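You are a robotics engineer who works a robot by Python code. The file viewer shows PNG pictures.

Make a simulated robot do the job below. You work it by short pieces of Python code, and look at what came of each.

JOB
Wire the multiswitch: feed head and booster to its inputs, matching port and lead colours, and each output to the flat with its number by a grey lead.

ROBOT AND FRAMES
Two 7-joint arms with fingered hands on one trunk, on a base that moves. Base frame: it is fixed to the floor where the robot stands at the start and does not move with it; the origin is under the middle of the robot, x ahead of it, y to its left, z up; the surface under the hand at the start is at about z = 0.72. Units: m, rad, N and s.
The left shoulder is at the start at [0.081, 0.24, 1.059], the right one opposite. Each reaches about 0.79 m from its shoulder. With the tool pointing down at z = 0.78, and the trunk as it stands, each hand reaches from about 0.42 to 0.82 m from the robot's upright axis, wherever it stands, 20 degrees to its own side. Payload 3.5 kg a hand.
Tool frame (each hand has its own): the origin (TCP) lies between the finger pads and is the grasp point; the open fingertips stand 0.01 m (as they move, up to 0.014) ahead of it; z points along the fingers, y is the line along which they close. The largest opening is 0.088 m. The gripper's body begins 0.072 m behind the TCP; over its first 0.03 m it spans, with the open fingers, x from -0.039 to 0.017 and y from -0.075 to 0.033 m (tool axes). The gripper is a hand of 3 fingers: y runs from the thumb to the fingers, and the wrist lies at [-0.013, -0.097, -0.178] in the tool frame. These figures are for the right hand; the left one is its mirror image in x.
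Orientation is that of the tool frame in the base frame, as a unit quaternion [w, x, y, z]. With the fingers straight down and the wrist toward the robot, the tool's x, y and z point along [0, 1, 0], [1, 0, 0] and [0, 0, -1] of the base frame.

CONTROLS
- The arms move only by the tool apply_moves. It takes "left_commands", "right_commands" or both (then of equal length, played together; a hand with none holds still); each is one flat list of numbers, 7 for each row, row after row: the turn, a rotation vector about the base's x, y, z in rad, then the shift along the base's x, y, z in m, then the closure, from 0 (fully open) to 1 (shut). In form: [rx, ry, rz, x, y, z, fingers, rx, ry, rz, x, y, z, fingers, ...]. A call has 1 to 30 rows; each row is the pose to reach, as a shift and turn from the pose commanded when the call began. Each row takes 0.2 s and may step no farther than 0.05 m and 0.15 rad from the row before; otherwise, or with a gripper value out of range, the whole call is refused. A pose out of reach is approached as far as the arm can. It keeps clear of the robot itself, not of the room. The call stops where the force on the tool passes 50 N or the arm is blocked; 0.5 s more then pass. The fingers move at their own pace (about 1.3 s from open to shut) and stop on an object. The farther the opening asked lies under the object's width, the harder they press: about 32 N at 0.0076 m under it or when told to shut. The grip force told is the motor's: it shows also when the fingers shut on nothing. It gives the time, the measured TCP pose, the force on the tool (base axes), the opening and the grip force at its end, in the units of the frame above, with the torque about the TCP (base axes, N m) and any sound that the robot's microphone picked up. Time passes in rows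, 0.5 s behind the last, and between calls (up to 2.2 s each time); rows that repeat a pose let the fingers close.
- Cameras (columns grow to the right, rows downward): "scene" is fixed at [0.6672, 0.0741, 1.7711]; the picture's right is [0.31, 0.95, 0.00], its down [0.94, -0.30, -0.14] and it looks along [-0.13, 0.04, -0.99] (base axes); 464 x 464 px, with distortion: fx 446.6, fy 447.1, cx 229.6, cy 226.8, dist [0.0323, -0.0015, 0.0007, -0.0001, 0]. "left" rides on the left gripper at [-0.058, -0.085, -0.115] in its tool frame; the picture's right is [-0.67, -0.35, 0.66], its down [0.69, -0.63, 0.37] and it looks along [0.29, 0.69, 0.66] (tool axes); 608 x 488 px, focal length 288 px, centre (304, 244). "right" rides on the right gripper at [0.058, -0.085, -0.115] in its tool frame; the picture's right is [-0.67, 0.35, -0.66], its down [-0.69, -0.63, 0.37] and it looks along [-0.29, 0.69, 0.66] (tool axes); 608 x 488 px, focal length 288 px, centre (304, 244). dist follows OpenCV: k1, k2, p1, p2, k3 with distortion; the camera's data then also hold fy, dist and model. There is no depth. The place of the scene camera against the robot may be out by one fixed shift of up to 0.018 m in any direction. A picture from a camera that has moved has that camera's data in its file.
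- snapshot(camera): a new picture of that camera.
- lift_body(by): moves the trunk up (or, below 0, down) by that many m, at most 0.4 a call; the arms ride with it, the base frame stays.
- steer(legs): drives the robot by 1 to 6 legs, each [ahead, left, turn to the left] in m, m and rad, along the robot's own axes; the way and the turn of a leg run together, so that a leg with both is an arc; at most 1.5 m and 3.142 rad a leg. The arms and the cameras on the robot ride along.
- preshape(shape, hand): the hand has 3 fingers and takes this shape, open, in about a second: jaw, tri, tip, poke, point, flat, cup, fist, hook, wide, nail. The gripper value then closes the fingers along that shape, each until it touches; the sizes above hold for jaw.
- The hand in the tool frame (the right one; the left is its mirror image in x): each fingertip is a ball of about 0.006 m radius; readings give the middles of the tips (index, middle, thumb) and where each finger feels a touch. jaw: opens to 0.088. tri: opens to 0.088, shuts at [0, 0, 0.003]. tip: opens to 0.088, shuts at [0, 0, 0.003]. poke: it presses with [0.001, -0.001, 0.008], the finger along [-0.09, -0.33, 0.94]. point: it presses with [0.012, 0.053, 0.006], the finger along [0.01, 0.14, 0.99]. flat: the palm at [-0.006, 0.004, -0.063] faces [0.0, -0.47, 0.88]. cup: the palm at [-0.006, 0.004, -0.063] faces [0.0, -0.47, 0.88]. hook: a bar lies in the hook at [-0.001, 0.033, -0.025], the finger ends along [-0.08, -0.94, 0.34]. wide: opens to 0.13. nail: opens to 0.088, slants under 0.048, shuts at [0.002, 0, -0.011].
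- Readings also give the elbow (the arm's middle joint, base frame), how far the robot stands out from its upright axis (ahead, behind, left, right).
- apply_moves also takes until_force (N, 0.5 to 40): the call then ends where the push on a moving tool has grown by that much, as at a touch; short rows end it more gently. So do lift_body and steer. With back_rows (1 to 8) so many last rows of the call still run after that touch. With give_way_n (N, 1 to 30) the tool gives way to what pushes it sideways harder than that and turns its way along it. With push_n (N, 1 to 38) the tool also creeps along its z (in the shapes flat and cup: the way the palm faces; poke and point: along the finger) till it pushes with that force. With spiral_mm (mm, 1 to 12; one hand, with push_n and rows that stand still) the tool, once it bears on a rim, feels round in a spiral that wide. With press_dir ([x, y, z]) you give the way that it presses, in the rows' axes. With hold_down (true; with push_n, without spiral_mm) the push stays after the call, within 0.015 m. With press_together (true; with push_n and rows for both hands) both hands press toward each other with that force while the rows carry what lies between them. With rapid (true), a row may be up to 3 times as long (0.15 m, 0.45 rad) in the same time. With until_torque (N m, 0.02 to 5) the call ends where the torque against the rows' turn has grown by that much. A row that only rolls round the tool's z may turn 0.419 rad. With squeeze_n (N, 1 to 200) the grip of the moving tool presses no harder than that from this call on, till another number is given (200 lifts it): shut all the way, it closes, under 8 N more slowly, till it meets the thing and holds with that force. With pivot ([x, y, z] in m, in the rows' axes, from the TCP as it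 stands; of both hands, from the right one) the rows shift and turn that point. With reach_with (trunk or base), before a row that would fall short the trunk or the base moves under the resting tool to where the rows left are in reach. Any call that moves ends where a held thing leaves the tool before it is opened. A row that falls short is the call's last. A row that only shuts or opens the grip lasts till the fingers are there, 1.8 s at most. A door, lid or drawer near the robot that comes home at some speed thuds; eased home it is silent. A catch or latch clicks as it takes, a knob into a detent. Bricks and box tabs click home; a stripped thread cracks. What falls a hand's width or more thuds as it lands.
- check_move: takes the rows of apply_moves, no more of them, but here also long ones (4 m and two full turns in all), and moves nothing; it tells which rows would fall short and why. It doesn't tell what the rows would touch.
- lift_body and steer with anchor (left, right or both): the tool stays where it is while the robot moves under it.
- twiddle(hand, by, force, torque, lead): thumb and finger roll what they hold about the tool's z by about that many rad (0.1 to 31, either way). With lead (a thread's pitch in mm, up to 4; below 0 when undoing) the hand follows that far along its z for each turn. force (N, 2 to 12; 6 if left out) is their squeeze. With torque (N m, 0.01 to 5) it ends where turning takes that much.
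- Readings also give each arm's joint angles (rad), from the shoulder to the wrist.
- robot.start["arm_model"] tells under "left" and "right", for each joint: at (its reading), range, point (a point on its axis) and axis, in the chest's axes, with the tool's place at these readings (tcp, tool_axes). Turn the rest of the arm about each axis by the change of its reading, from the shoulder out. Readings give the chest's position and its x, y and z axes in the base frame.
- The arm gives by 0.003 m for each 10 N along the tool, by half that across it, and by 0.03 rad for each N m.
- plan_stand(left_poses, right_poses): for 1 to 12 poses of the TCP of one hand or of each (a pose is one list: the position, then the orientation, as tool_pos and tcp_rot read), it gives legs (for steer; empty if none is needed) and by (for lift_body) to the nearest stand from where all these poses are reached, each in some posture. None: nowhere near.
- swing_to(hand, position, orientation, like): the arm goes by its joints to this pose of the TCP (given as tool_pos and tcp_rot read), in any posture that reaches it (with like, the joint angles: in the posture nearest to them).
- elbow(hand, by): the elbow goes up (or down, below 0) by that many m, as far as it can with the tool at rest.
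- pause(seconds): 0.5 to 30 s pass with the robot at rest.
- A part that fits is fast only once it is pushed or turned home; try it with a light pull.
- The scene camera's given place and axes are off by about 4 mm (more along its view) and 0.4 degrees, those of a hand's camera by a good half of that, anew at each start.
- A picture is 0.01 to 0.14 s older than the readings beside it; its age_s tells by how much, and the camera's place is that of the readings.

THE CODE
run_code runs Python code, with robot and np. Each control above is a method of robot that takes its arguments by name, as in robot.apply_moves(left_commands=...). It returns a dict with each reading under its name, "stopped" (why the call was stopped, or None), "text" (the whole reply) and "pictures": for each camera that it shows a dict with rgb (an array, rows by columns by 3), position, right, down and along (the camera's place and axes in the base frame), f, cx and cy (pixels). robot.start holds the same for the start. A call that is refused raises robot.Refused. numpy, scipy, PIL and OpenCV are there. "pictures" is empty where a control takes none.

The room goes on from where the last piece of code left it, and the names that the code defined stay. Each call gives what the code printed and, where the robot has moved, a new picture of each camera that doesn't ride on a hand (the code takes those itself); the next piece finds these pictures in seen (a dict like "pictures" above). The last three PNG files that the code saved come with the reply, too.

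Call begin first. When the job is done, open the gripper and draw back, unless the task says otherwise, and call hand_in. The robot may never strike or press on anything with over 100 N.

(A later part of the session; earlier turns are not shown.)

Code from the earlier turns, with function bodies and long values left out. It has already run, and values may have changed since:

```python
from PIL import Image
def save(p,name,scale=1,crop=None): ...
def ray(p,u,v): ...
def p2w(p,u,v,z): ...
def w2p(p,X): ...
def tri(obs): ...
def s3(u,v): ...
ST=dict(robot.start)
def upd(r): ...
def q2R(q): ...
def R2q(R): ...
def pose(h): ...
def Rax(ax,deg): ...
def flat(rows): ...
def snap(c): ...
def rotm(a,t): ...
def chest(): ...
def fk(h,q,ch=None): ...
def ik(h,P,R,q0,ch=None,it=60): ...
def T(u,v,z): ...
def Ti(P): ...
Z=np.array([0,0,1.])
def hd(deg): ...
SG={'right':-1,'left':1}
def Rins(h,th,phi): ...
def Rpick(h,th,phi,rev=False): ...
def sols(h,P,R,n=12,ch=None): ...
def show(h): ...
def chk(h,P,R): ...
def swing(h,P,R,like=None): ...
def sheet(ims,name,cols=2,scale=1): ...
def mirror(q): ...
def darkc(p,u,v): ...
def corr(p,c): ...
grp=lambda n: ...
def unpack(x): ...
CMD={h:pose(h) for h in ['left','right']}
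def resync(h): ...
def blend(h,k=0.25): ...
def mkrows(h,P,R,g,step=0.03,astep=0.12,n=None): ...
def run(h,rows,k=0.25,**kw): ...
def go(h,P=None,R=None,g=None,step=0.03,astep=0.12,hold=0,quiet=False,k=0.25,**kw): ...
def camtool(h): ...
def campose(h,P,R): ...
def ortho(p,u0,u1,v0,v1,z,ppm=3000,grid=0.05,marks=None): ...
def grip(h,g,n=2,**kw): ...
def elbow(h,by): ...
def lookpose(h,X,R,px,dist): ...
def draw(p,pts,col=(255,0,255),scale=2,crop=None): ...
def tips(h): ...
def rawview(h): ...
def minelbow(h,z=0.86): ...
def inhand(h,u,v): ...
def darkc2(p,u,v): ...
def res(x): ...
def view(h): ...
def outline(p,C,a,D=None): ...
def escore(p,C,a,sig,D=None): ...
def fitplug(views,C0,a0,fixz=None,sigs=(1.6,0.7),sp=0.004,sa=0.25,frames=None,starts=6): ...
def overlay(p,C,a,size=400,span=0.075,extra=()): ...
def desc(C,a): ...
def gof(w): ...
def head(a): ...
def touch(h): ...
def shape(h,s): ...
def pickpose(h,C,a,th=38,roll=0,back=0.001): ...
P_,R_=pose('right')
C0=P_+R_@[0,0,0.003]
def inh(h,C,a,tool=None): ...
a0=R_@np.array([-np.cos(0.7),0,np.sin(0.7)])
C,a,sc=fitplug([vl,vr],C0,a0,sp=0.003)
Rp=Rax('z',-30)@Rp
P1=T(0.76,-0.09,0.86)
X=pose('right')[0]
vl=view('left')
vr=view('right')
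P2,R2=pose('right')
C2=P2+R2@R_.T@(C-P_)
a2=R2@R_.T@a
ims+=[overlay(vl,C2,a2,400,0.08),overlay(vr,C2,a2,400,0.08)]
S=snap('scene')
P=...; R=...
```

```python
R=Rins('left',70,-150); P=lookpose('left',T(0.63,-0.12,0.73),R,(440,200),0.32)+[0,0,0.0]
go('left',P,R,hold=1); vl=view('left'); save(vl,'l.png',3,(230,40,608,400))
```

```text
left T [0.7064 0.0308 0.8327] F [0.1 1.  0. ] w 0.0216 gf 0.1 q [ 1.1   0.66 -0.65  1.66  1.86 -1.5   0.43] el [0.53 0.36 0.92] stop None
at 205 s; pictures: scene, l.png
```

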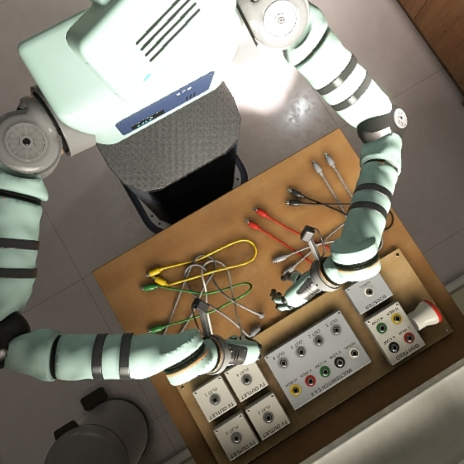

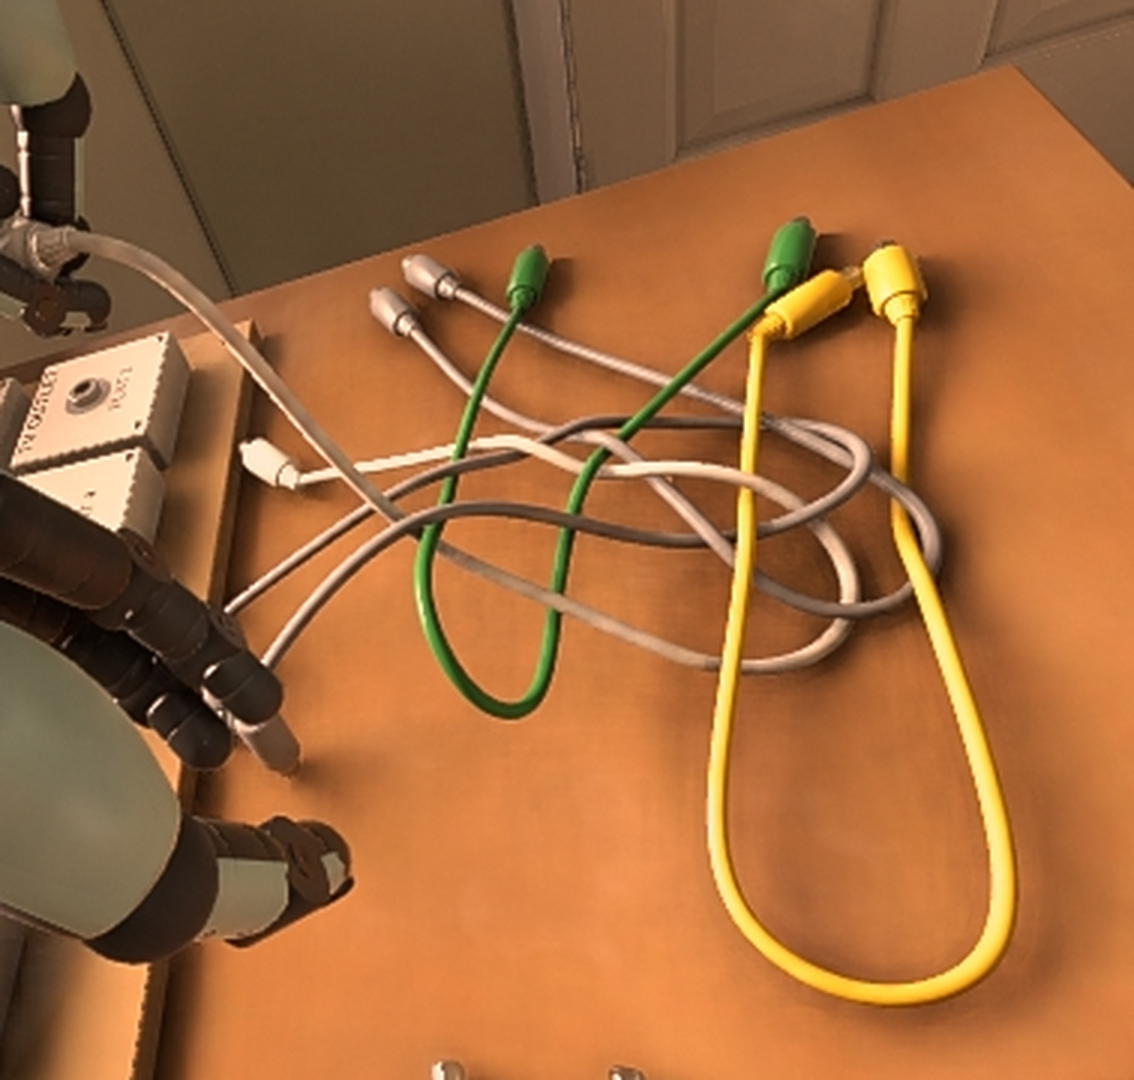

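```python
go('left',T(0.72,0.22,0.86),Rins('left',50,-140),hold=1)
ims=[]
Rl_=Rax('z',-10)@Rp
for P in [T(0.68,-0.06,0.93),T(0.64,-0.05,1.0)]:
    print(chk('right',P,Rl_))
    go('right',P,Rl_,step=0.01,hold=2); vl=view('left'); ims.append(vl['rgb'][:,200:])
sheet(ims,'l.png',2,1.5)
```

```text
left T [0.7201 0.2212 0.8595] F [1.1 0.3 0.5] w 0.0216 gf 0.0 q [ 0.93  1.   -0.44  1.41  2.49 -1.69  0.25] el [0.47 0.45 0.95] stop None
every row is in reach
right T [ 0.6802 -0.0602  0.9299] F [ 0.1  0.2 -0.3] w 0.0067 gf 31.7 q [ 1.7   1.13 -1.25  2.13  1.6  -1.2   1.28] el [ 0.53 -0.42  1.12] stop None
every row is in reach
right T [ 0.6416 -0.0494  0.9999] F [-0.7  0.9 -2.4] w 0.0067 gf 31.6 q [ 1.89  1.17 -1.2   2.22  1.82 -1.32  1.4 ] el [ 0.52 -0.41  1.16] stop None
at 215 s; pictures: scene, l.png
```

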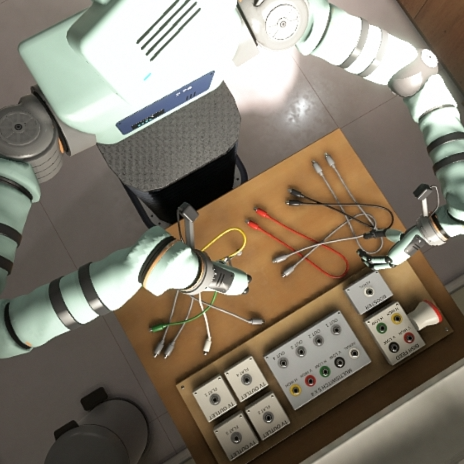

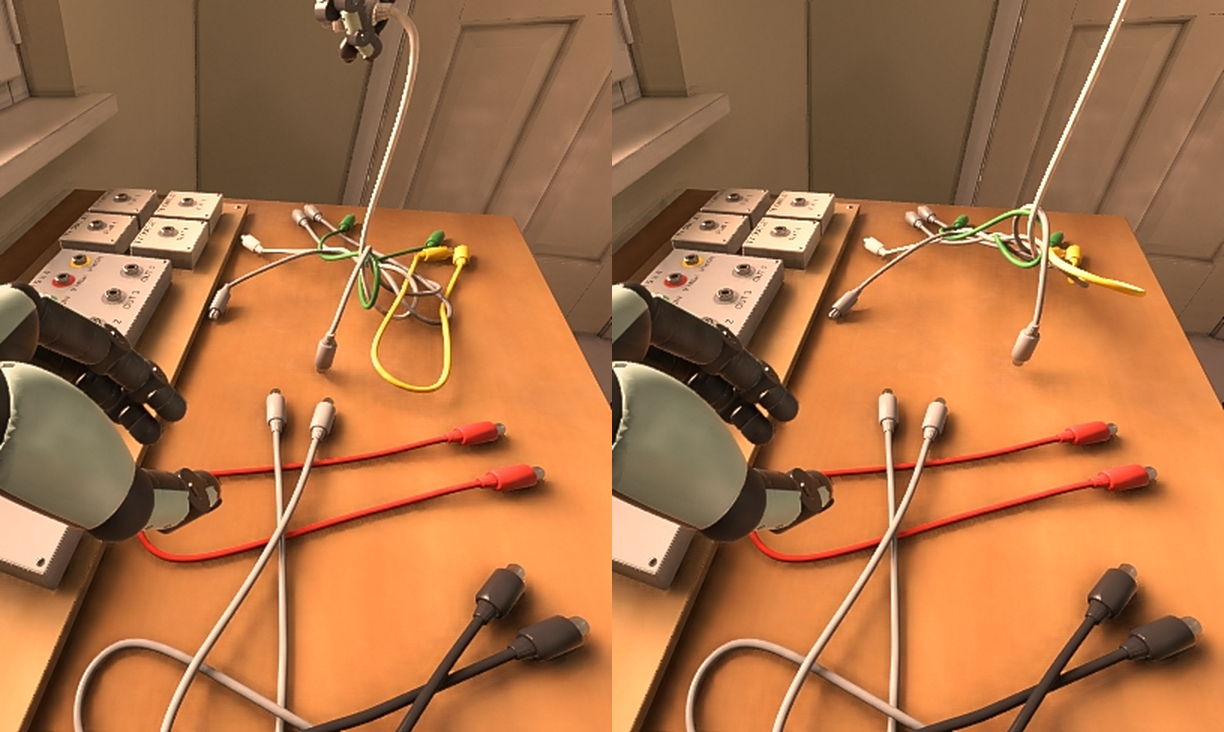

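```python
go('right',T(0.68,-0.06,0.93),Rl_,step=0.012)
go('right',T(0.72,-0.07,0.84),Rpick('right',10,-15),step=0.012,hold=1)
vl=view('left'); vr=view('right'); sheet([vl,vr],'l.png'); print(touch('right'),ST['right_fingertips'])
```

```text
right T [ 0.6802 -0.0589  0.9292] F [-0.3 -1.1 -0.6] w 0.0096 gf 31.7 q [ 1.7   1.13 -1.24  2.14  1.59 -1.2   1.3 ] el [ 0.53 -0.42  1.11] stop None
right T [ 0.7195 -0.069   0.8391] F [ 0.5 -0.2  0.4] w 0.0134 gf 31.8 q [ 1.47  1.03 -1.23  1.9   1.63 -0.95  0.11] el [ 0.54 -0.41  1.05] stop None
[[0.0021, 0.0036, -0.0218], [-0.0065, 0.0033, -0.0293], [-0.0042, -0.0057, -0.0238]] [[0.0041, -0.011, -0.0051], [-0.0067, -0.0006, -0.0496], [-0.0052, 0.0085, -0.0057]]
at 222 s; pictures: scene, l.png
```

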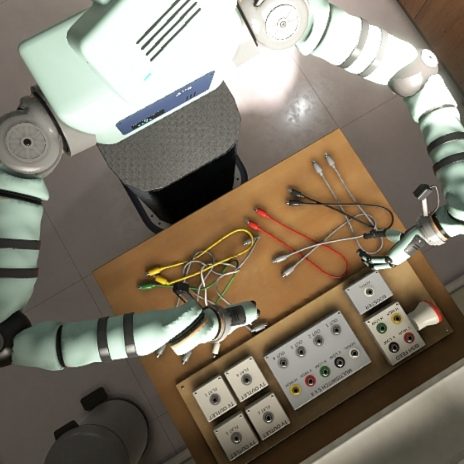

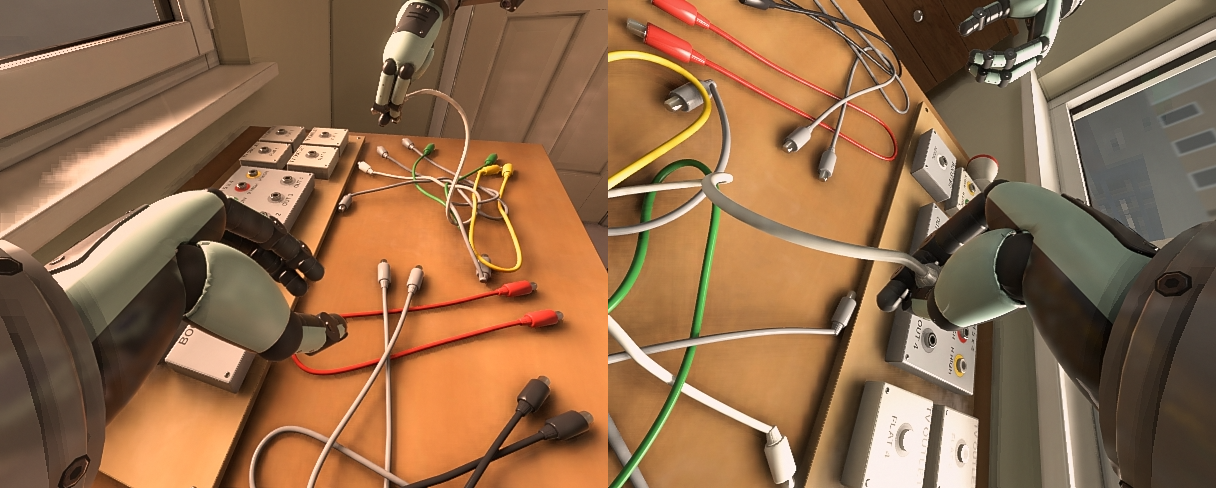

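```python
go('right',T(0.75,-0.07,0.88),step=0.012,hold=1)
R=Rins('left',75,-140); P=lookpose('left',T(0.62,-0.08,0.73),R,(440,230),0.24); print(Ti(P),chk('left',P,R))
go('left',P+0.03*Z,R); go('left',P+0.005*Z,R,hold=1); vl=view('left'); save(vl,'l.png',3,(230,40,608,440))
vr=view('right'); save(vr,'r.png',2.2,(0,0,400,488))
```

```text
right T [ 0.7504 -0.0696  0.8792] F [ 0.7 -0.3  0.1] w 0.0137 gf 32.4 q [ 1.55  1.01 -1.2   1.78  1.81 -1.02  0.02] el [ 0.54 -0.4   1.07] stop None
[0.6685 0.0064 0.7985] every row is in reach
left T [0.6679 0.0054 0.8304] F [ 0.3 -0.4  0.6] w 0.0216 gf 0.0 q [ 1.07  0.68 -0.74  1.93  1.54 -1.45  0.83] el [0.52 0.36 0.92] stop None
left T [0.6692 0.0048 0.8048] F [0.2 0.7 0.8] w 0.0216 gf 0.0 q [ 1.02  0.66 -0.75  1.9   1.48 -1.4   0.77] el [0.51 0.36 0.91] stop None
at 227 s; pictures: scene, l.png, r.png
```

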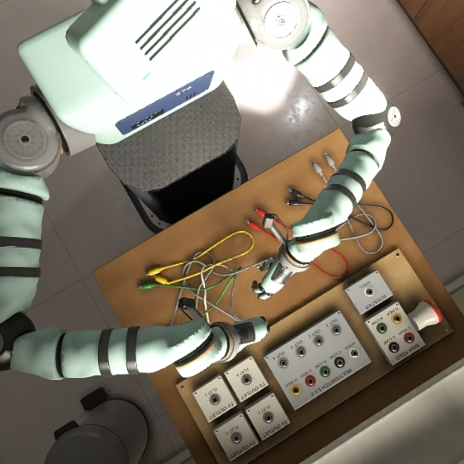

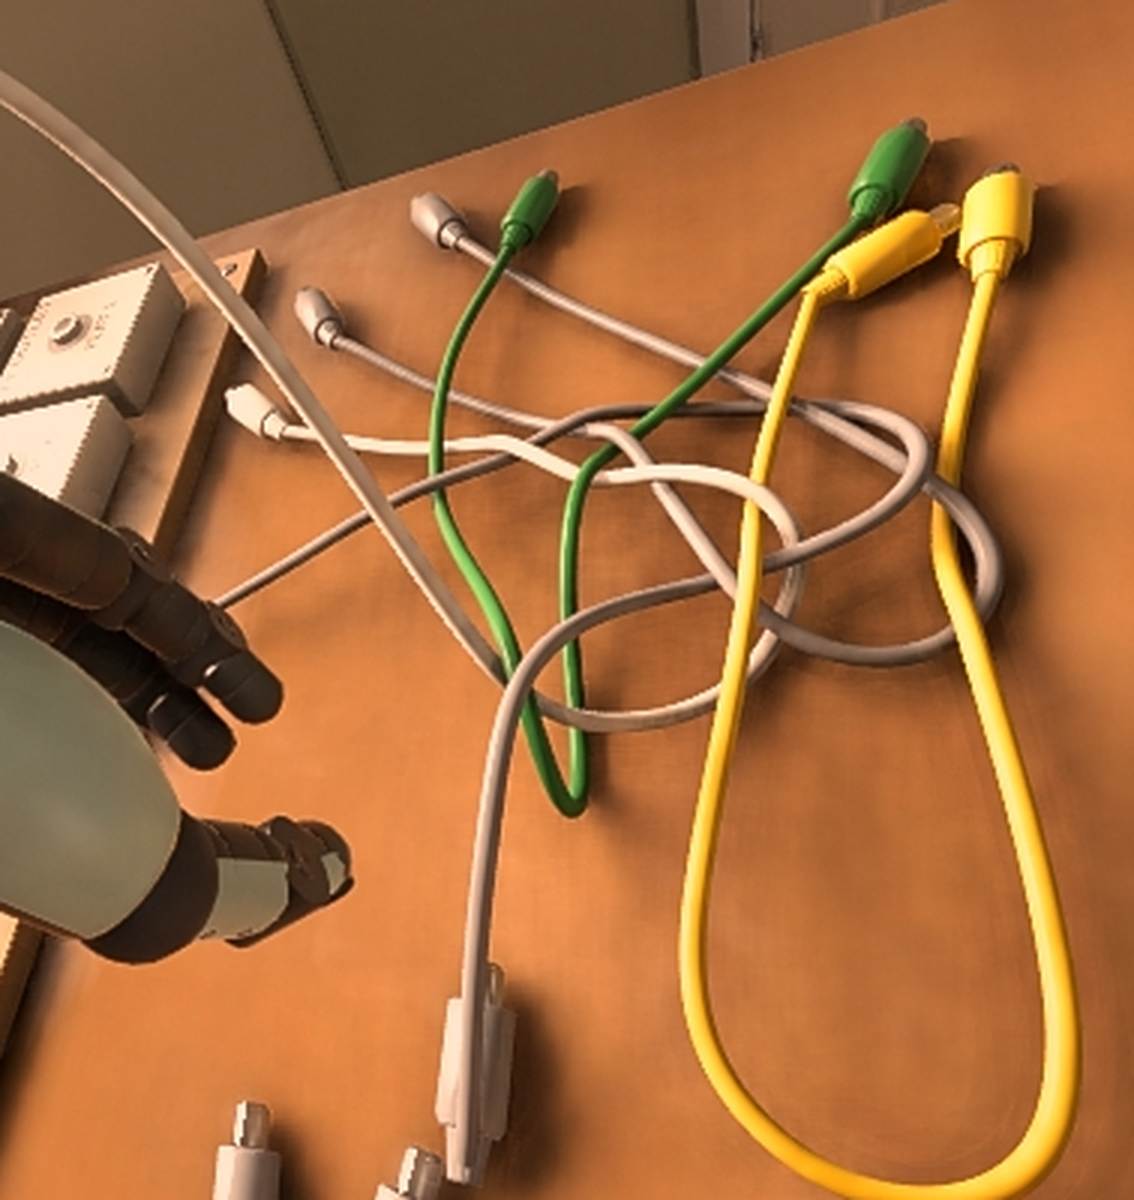

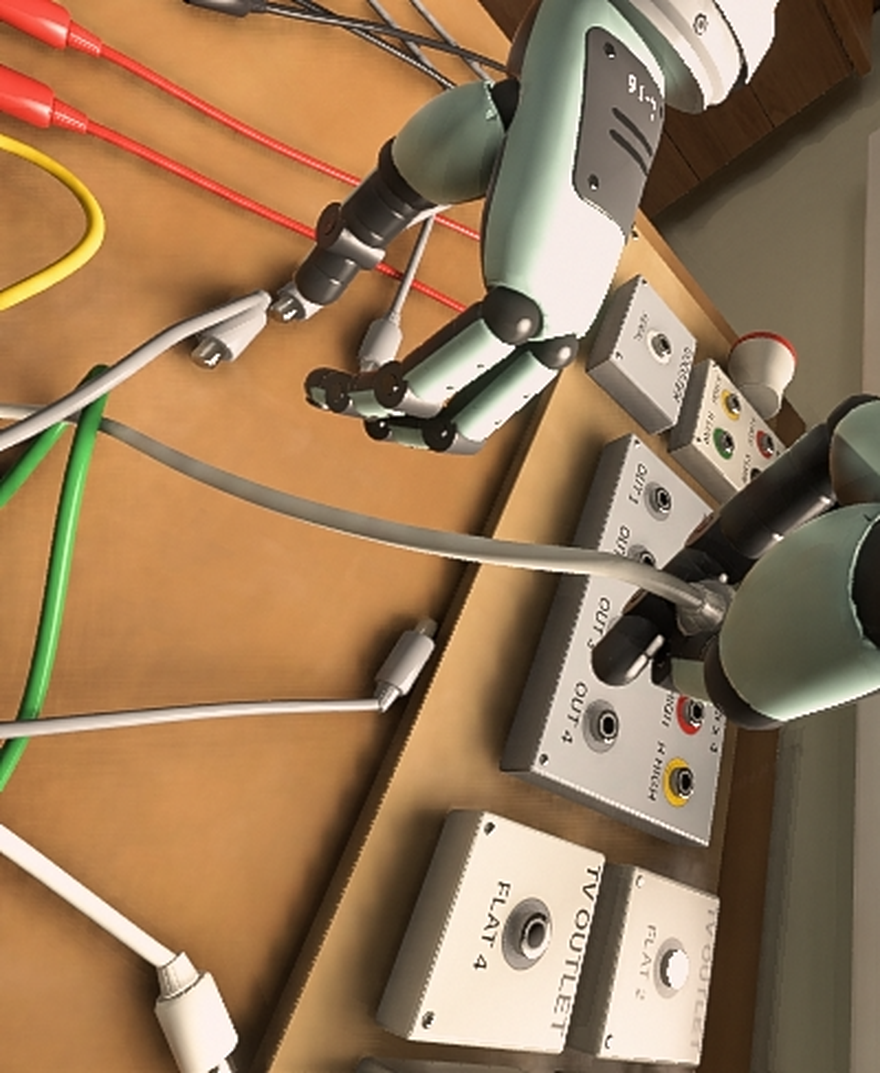

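```python
go('left',T(0.69,0.12,0.83),Rins('left',45,-115),g=gof(0.06))
go('right',T(0.665,-0.05,0.935),Rl_,step=0.012,hold=1)
R=Rins('left',22,-105); P=T(0.66,0.07,0.80); print(chk('left',P,R))
go('left',P,R,hold=2); minelbow('left',0.84); vl=view('left'); vr=view('right')
sheet([vl,vr],'l.png')
```

```text
left T [0.69   0.1219 0.8312] F [ 0.   0.1 -0.8] w 0.0623 gf 0.0 q [ 0.67  0.91 -0.39  1.89  1.82 -1.13  0.76] el [0.42 0.45 0.89] stop None
right T [ 0.6659 -0.0511  0.9348] F [ 0.2 -0.3 -0.7] w 0.0106 gf 32.3 q [ 1.75  1.12 -1.27  2.18  1.6  -1.21  1.35] el [ 0.54 -0.41  1.13] stop None
every row is in reach
left T [0.6596 0.0694 0.8   ] F [ 0.2  0.1 -0.1] w 0.0623 gf 0.0 q [ 0.42  0.68 -0.36  1.92  1.72 -0.83  0.71] el [0.37 0.41 0.82] stop None
left T [0.6606 0.0712 0.8005] F [ 0.2 -0.2  0.7] w 0.0623 gf 0.0 q [ 0.55  0.91 -0.62  1.93  1.82 -0.51  0.61] el [0.39 0.45 0.88] stop None
at 234 s; pictures: scene, l.png
```

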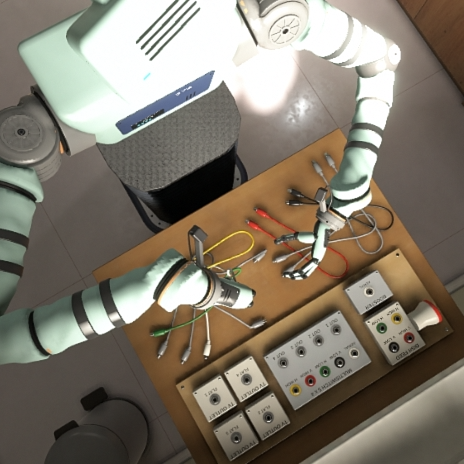

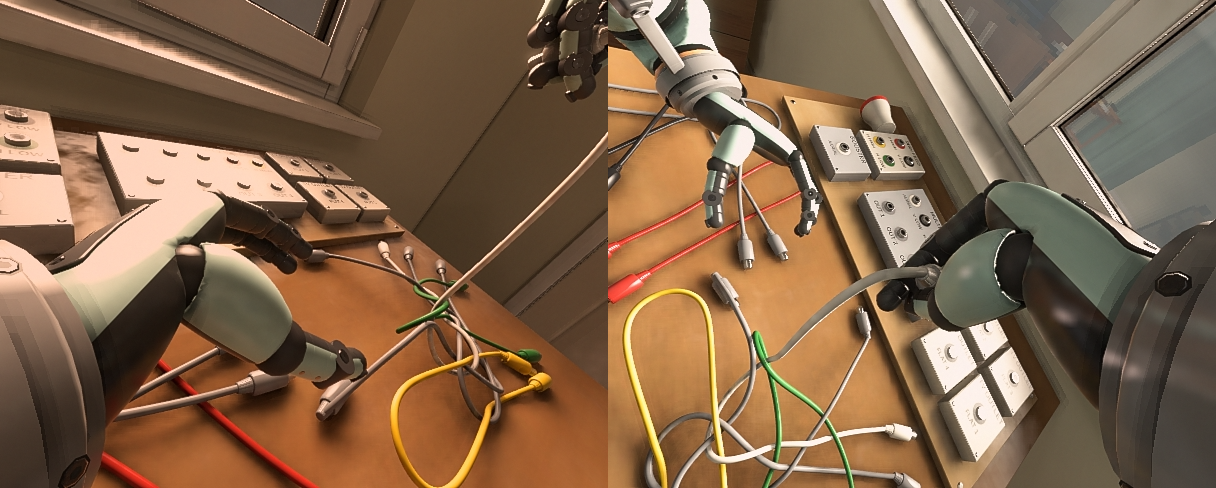

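```python
def curve3d(pa,ptsa,pb,ptsb):
    ptsb=np.array(ptsb,float); t=np.linspace(0,len(ptsb)-1,200); B=np.stack([np.interp(t,range(len(ptsb)),ptsb[:,k]) for k in (0,1)],1); out=[]
    for u,v in ptsa:
        best=min(((tri([(pa,u,v),(pb,*b)])) for b in B),key=lambda r:np.abs(r[1]).sum()); out.append(best[0]); print(Ti(best[0]),best[1])
    return out
cv=curve3d(vl,[(447,293),(475,268),(500,244),(550,193),(600,143)],vr,[(160,360),(172,357),(190,340),(230,305),(255,285),(275,275)])
```

```text
[ 0.6346 -0.0482  0.799 ] [[0.0, 0.1], [0.1, -0.0]]
[ 0.6325 -0.0496  0.8265] [[-0.0, -0.1], [-0.1, 0.0]]
[ 0.6312 -0.0491  0.8494] [[0.0, 0.0], [0.0, -0.0]]
[ 0.63   -0.0479  0.8888] [[0.2, 0.2], [0.3, -0.2]]
[ 0.629  -0.0473  0.9198] [[0.2, 0.2], [0.3, -0.2]]
at 234 s; pictures: none, as the robot has not moved
```

```python
R=Rins('left',22,-105); d=hd(-105); Cb=T(0.632,-0.049,0.822)
P=Cb+0.024*d+0.004*R[:,1]*-1
print(chk('left',P,R))
go('left',Cb-0.04*d,R,step=0.015)
go('left',P,R,step=0.01)
grip('left',gof(0.003),n=4,squeeze_n=5); show('left'); print(touch('left'))
go('left',P-0.04*Z,R,step=0.008,until_force=6)
vl=view('left'); vr=view('right'); sheet([vl,vr],'l.png')
```

```text
every row is in reach
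left T [ 0.6431 -0.0113  0.8224] F [ 0.1 -0.3  0.4] w 0.0623 gf 0.0 q [ 0.63  0.74 -0.7   2.02  1.23 -0.57  1.19] el [0.42 0.41 0.85] stop None
left T [ 0.6221 -0.0715  0.8218] F [ 0.1  0.3 -0.2] w 0.0623 gf 0.0 q [ 0.62  0.52 -0.72  2.03  1.   -0.72  1.36] el [0.42 0.35 0.81] stop None
left T [ 0.6223 -0.071   0.8218] F [-0.6  1.1  0.2] w 0.0038 gf 0.0 q [ 0.62  0.52 -0.72  2.03  1.   -0.72  1.36] el [0.42 0.35 0.81] stop None
None
left T [ 0.6218 -0.0717  0.7815] F [-0.2  0.9 -0.8] w 0.0038 gf 0.1 q [ 0.59  0.52 -0.77  1.93  1.   -0.58  1.23] el [0.41 0.35 0.81] stop None
at 243 s; pictures: scene, l.png
```

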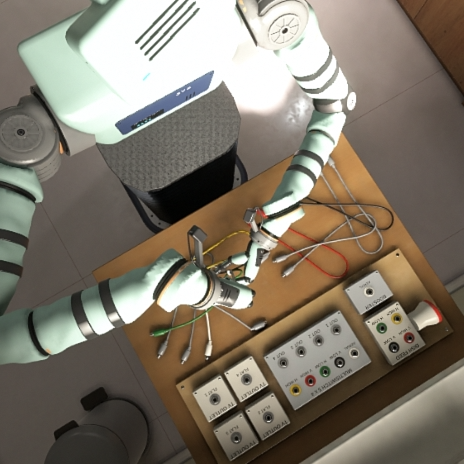

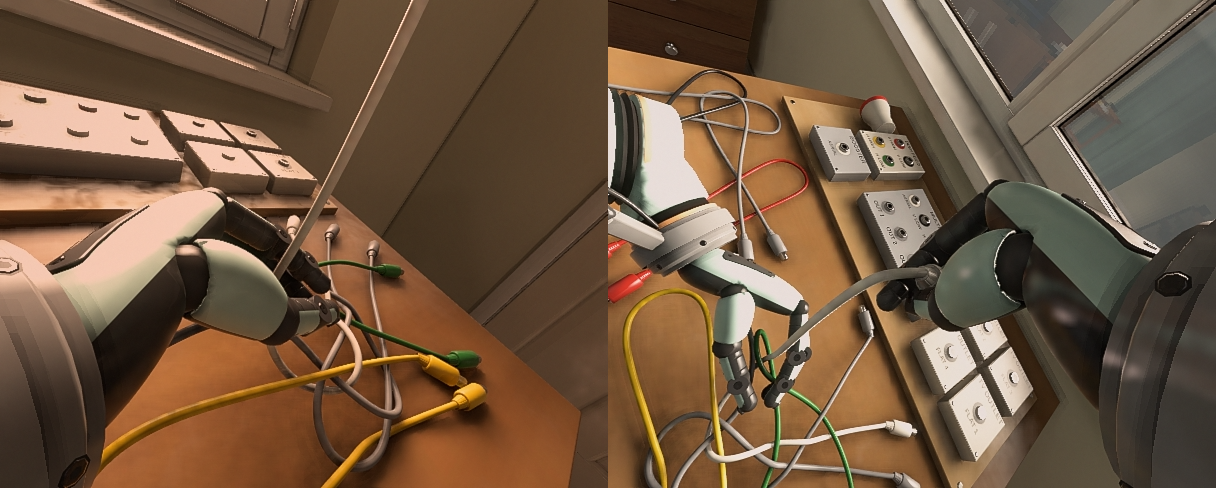

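```python
def F(h): return np.round(Ti(ST[h+'_wrist_force']),1)
ims=[]
for z in (1.0,1.07):
    r=go('right',T(0.665,-0.05,z),Rl_,step=0.006,until_force=6); print(F('left'))
    ims+=[view('left'),view('right')]
    if r['stopped']: break
sheet(ims,'l.png')
```

```text
right T [ 0.664  -0.0506  0.9994] F [-0.3 -0.8 -1.6] w 0.0106 gf 32.2 q [ 1.9   1.16 -1.23  2.13  1.83 -1.27  1.3 ] el [ 0.53 -0.41  1.16] stop None
[-0.  -0.1  1.2]
right T [ 0.6645 -0.0485  1.0359] F [ 0.  -0.3 -3.3] w 0.0108 gf 32.1 q [ 1.97  1.16 -1.2   2.08  1.94 -1.33  1.27] el [ 0.52 -0.41  1.18] stop stopped in row 8 (right hand): the force on the tool changed by as much as was asked; the commanded pose now lies on the row's line, as far along as the tool got
[0.7 0.1 3.9]
at 250 s; pictures: scene, l.png
```

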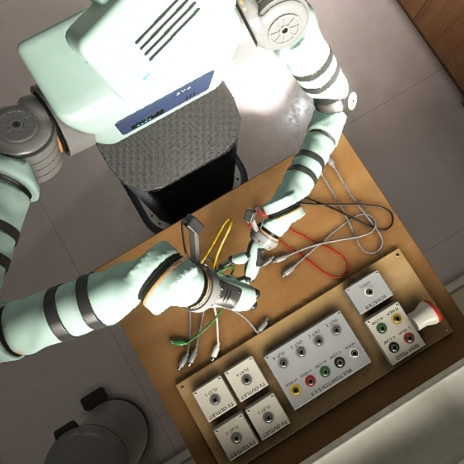

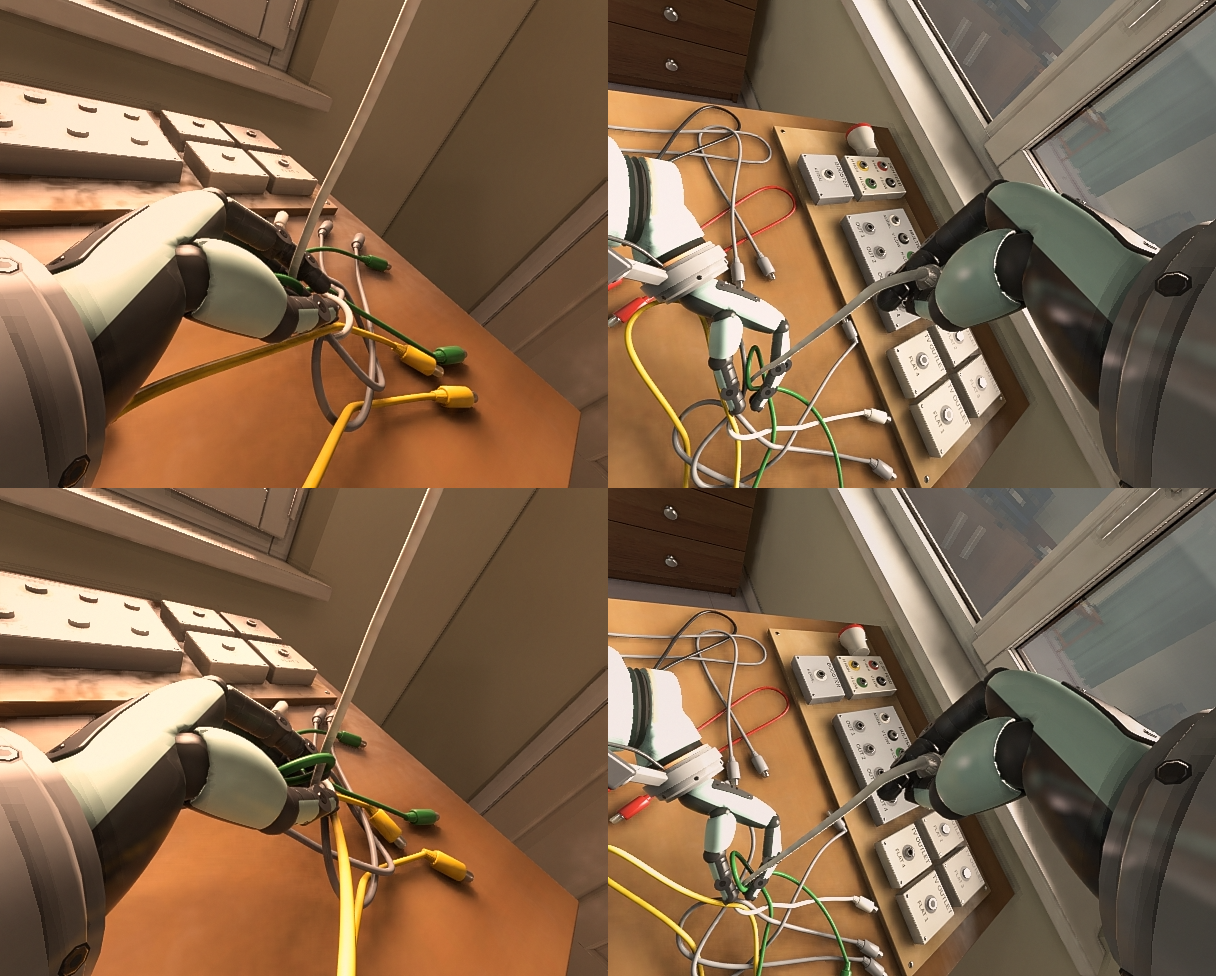

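```python
a=Image.fromarray(ims[2]['rgb']).crop((250,200,490,440)).resize((720,720),Image.LANCZOS)
b=Image.fromarray(ims[3]['rgb']).crop((40,308,220,488)).resize((720,720),Image.LANCZOS)
sheet([a,b],'l.png'); print(touch('left'))
```

```text
None
at 250 s; pictures: l.png
```

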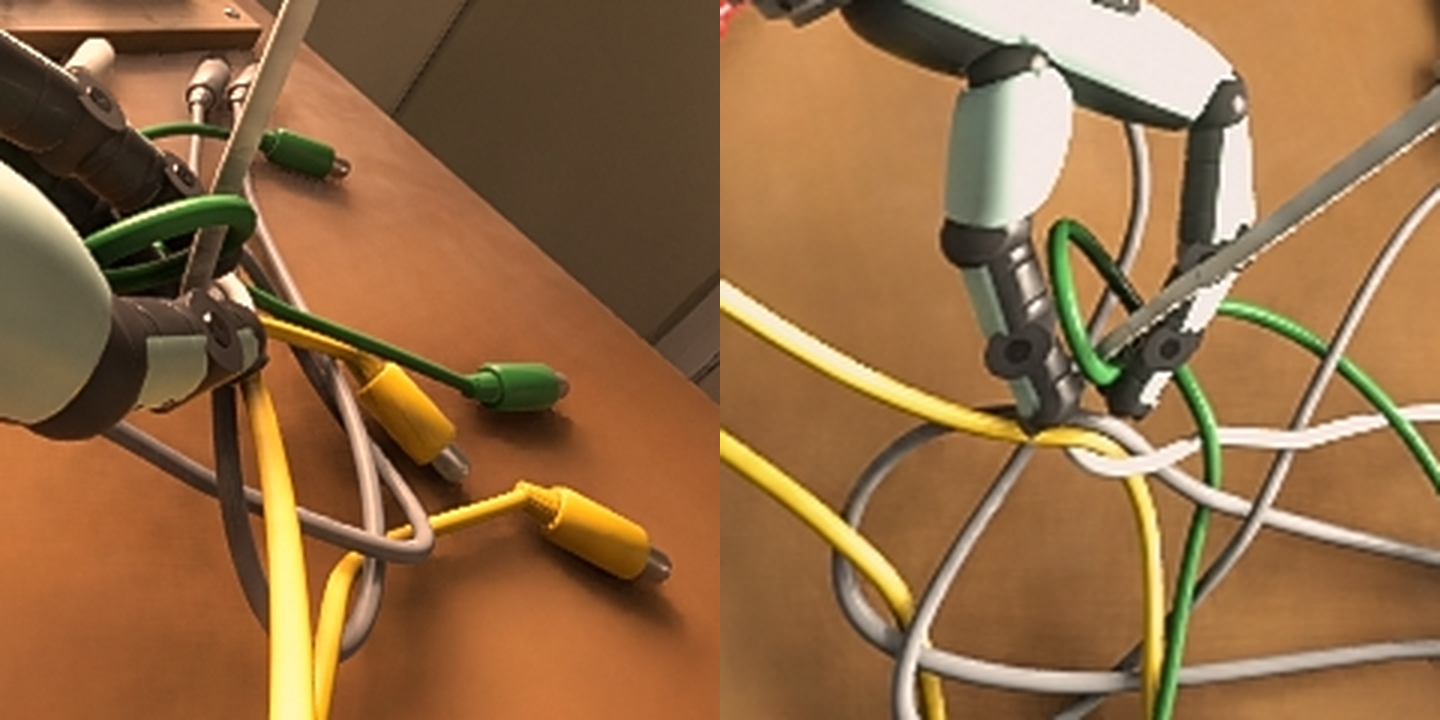

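```python
ims=[]
for z in (1.07,1.11):
    r=go('right',T(0.665,-0.05,z),Rl_,step=0.005,until_force=9); print(F('left'))
    ims+=[view('left'),view('right')]
    if r['stopped']: break
sheet(ims,'l.png')
```

```text
right T [ 0.665  -0.0518  1.0664] F [ 0.2  0.3 -4.3] w 0.0105 gf 31.5 q [ 2.03  1.17 -1.19  2.03  2.04 -1.38  1.26] el [ 0.51 -0.4   1.19] stop stopped in row 7 (right hand): the force on the tool changed by as much as was asked; the commanded pose now lies on the row's line, as far along as the tool got
[0.5 1.4 5.7]
at 253 s; pictures: scene, l.png
```

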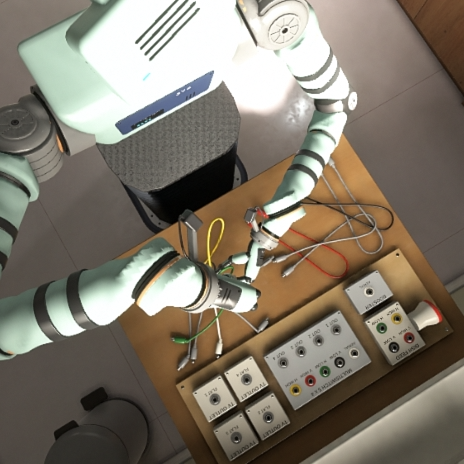

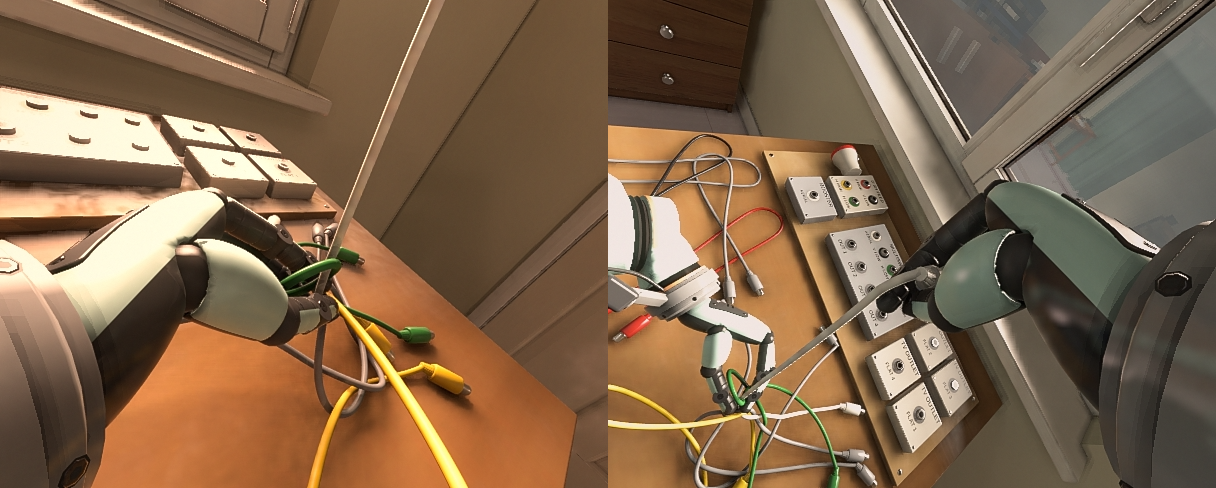

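```python
go('right',T(0.665,-0.05,0.94),Rl_,step=0.012)
grip('left',gof(0.07),n=4); show('left')
R=CMD['left'][1]; P=CMD['left'][0]
go('left',P+0.035*Z,step=0.01)
go('left',P+0.035*Z-0.09*hd(-105),step=0.012)
go('left',T(0.68,0.12,0.85),Rins('left',50,-125))
go('right',T(0.74,-0.04,0.87),Rpick('right',10,-10),step=0.012,hold=1)
sheet([view('left'),view('right')],'l.png')
```

```text
right T [ 0.6643 -0.0495  0.9385] F [-0.5  0.8 -0.8] w 0.0137 gf 31.6 q [ 1.76  1.12 -1.27  2.17  1.6  -1.21  1.37] el [ 0.53 -0.41  1.13] stop None
left T [ 0.6222 -0.0712  0.7852] F [-0.  -0.2  0.1] w 0.0706 gf 0.1 q [ 0.59  0.53 -0.77  1.94  1.   -0.59  1.24] el [0.41 0.36 0.81] stop None
left T [ 0.6219 -0.0707  0.8213] F [ 0.3 -0.2  0.4] w 0.0706 gf 0.1 q [ 0.62  0.53 -0.72  2.03  1.   -0.71  1.36] el [0.42 0.35 0.81] stop None
  !! off target
left T [0.6449 0.0159 0.8159] F [0.6 0.1 0.3] w 0.0706 gf 0.1 q [ 0.64  0.85 -0.73  2.01  1.39 -0.47  1.04] el [0.42 0.43 0.87] stop None
left T [0.6801 0.1196 0.8502] F [-0.6  0.5 -0.6] w 0.0706 gf 0.1 q [ 0.94  1.14 -0.73  1.89  2.06 -0.96  0.53] el [0.46 0.47 0.98] stop None
right T [ 0.7408 -0.0393  0.8694] F [-0.5 -0.3 -0.5] w 0.0137 gf 32.2 q [ 1.55  0.93 -1.21  1.75  1.8  -1.03 -0.03] el [ 0.56 -0.38  1.06] stop None
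at 269 s; pictures: scene, l.png
```

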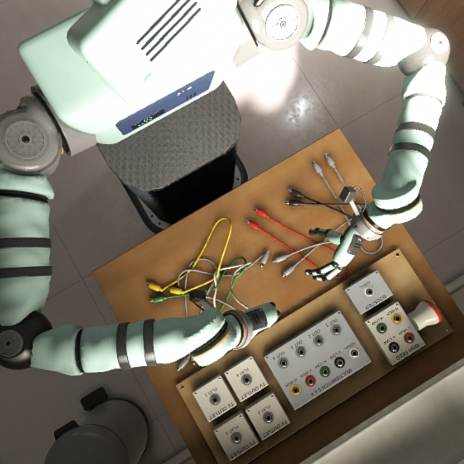

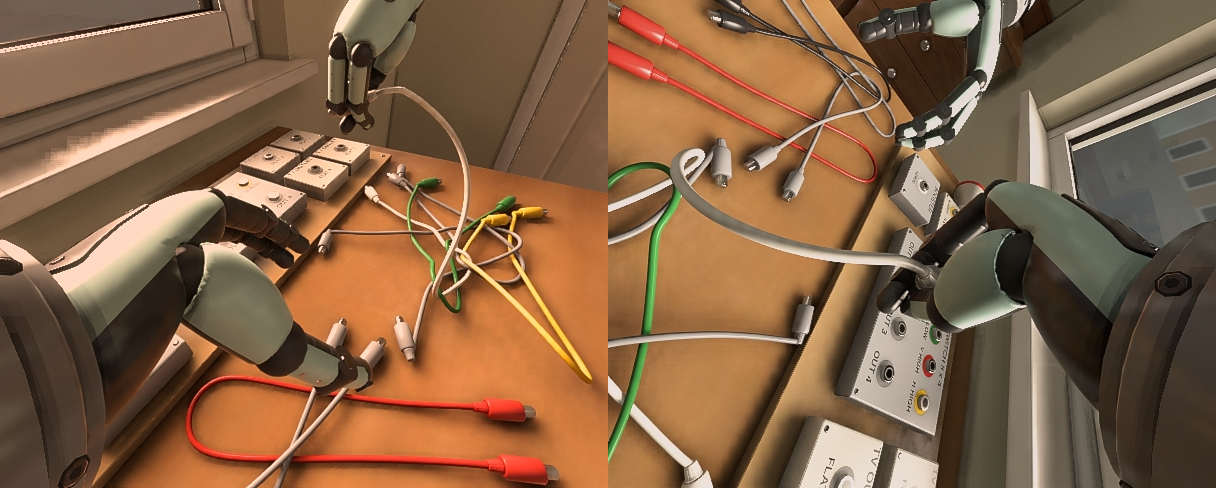

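```python
go('left',T(0.70,0.25,0.88),Rins('left',55,-110))
Rr=Rpick('right',10,5); print(chk('right',T(0.735,0.005,0.745),Rr))
go('right',T(0.735,0.005,0.80),Rr,step=0.012)
go('right',T(0.735,0.005,0.725),Rr,step=0.005,until_force=3)
go('right',CMD['right'][0]+0.003*Z,quiet=True)
grip('right',gof(0.04),n=5); show('right')
go('right',CMD['right'][0]+0.03*Z,step=0.008)
sheet([view('left'),view('right')],'l.png')
```

```text
left T [0.7003 0.2509 0.8799] F [-0.1  0.2  0.3] w 0.0706 gf 0.1 q [ 0.74  1.47 -0.54  1.88  2.19 -0.89  0.46] el [0.39 0.53 1.04] stop None
every row is in reach
right T [0.7358 0.0053 0.7991] F [ 0.3  0.3 -0.2] w 0.0136 gf 32.4 q [ 1.44  0.72 -1.2   1.55  1.88 -1.03 -0.42] el [ 0.57 -0.34  1.01] stop None
right T [0.7346 0.0055 0.7235] F [ 0.3 -1.2  0.1] w 0.0137 gf 31.5 q [ 1.32  0.64 -1.24  1.44  1.79 -0.92 -0.55] el [ 0.56 -0.33  0.96] stop None
right T [0.7345 0.0054 0.7305] F [-1.   0.8  7.7] w 0.0493 gf 0.0 q [ 1.33  0.64 -1.23  1.44  1.8  -0.93 -0.56] el [ 0.56 -0.33  0.96] stop None
right T [0.734  0.0055 0.7568] F [-0.4  0.4  0. ] w 0.0407 gf 0.0 q [ 1.37  0.68 -1.22  1.5   1.83 -0.97 -0.5 ] el [ 0.56 -0.33  0.98] stop None
at 280 s; pictures: scene, l.png
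```

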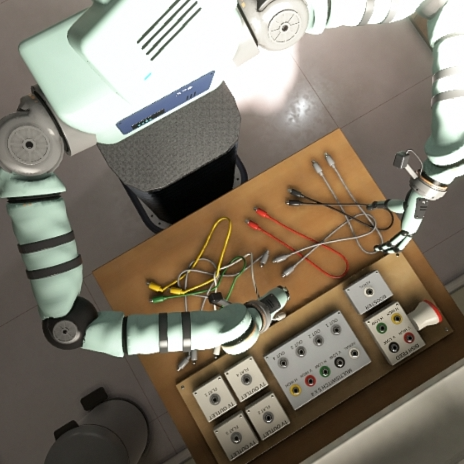

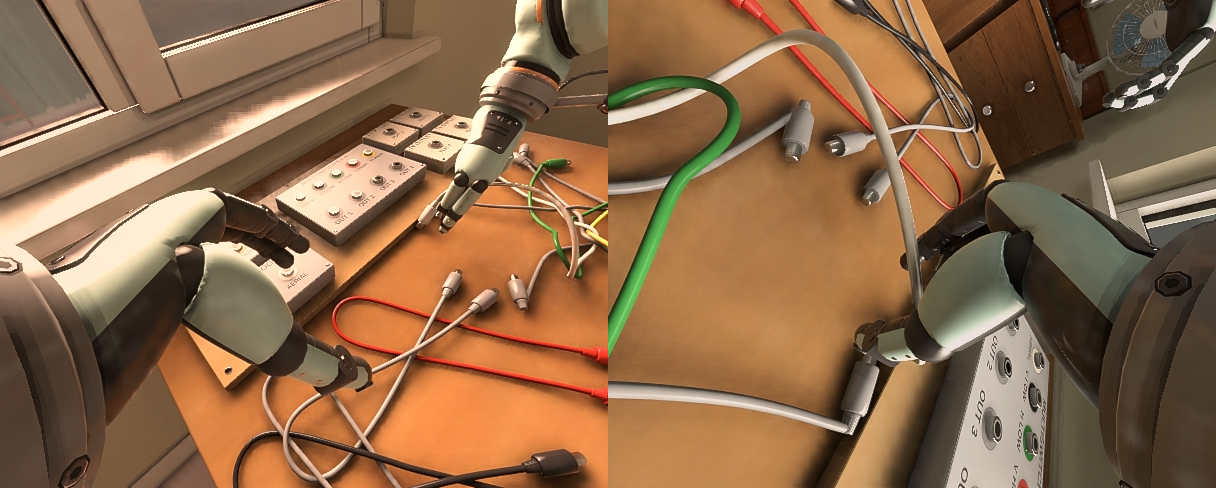

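```python
go('right',CMD['right'][0]+0.07*Z,step=0.012)
go('right',T(0.70,-0.2,0.88),Rins('right',80,110))
shape('right','jaw'); grip('right',0.7)
R=Rins('right',95,100); P=T(0.66,-0.19,0.86); print(chk('right',P,R)); go('right',P,R,hold=1); vr=view('right')
R=Rins('left',85,-130); P=lookpose('left',T(0.62,-0.07,0.73),R,(430,240),0.27); print(Ti(P),chk('left',P,R))
go('left',P,R,g=0.75,hold=1); vl=view('left')
save(ortho(vl,0.46,0.80,-0.28,0.10,0.73),'l.png'); save(ortho(vr,0.46,0.80,-0.28,0.10,0.73),'r.png')
```

```text
right T [0.7343 0.0055 0.8268] F [-0.5 -0.2 -0.7] w 0.0405 gf 0.0 q [ 1.48  0.74 -1.18  1.58  1.92 -1.07 -0.39] el [ 0.57 -0.34  1.02] stop None
right T [ 0.7013 -0.2013  0.879 ] F [-0.3 -0.7  0. ] w 0.0405 gf 0.0 q [ 1.4   1.49 -1.19  2.15  1.5  -0.96  1.13] el [ 0.44 -0.5   1.1 ] stop None
every row is in reach
right T [ 0.6609 -0.1898  0.8597] F [ 1.1 -0.1 -0.2] w 0.0262 gf 0.0 q [ 1.48  1.35 -1.31  2.38  1.28 -1.51  1.77] el [ 0.48 -0.47  1.09] stop None
[0.6283 0.0171 0.841 ] every row is in reach
left T [0.6287 0.0169 0.8395] F [-0.5 -0.8  0.3] w 0.0221 gf 0.2 q [ 1.27  0.85 -1.05  2.22  1.3  -1.47  1.36] el [0.54 0.38 0.99] stop None
at 292 s; pictures: scene, l.png, r.png
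```

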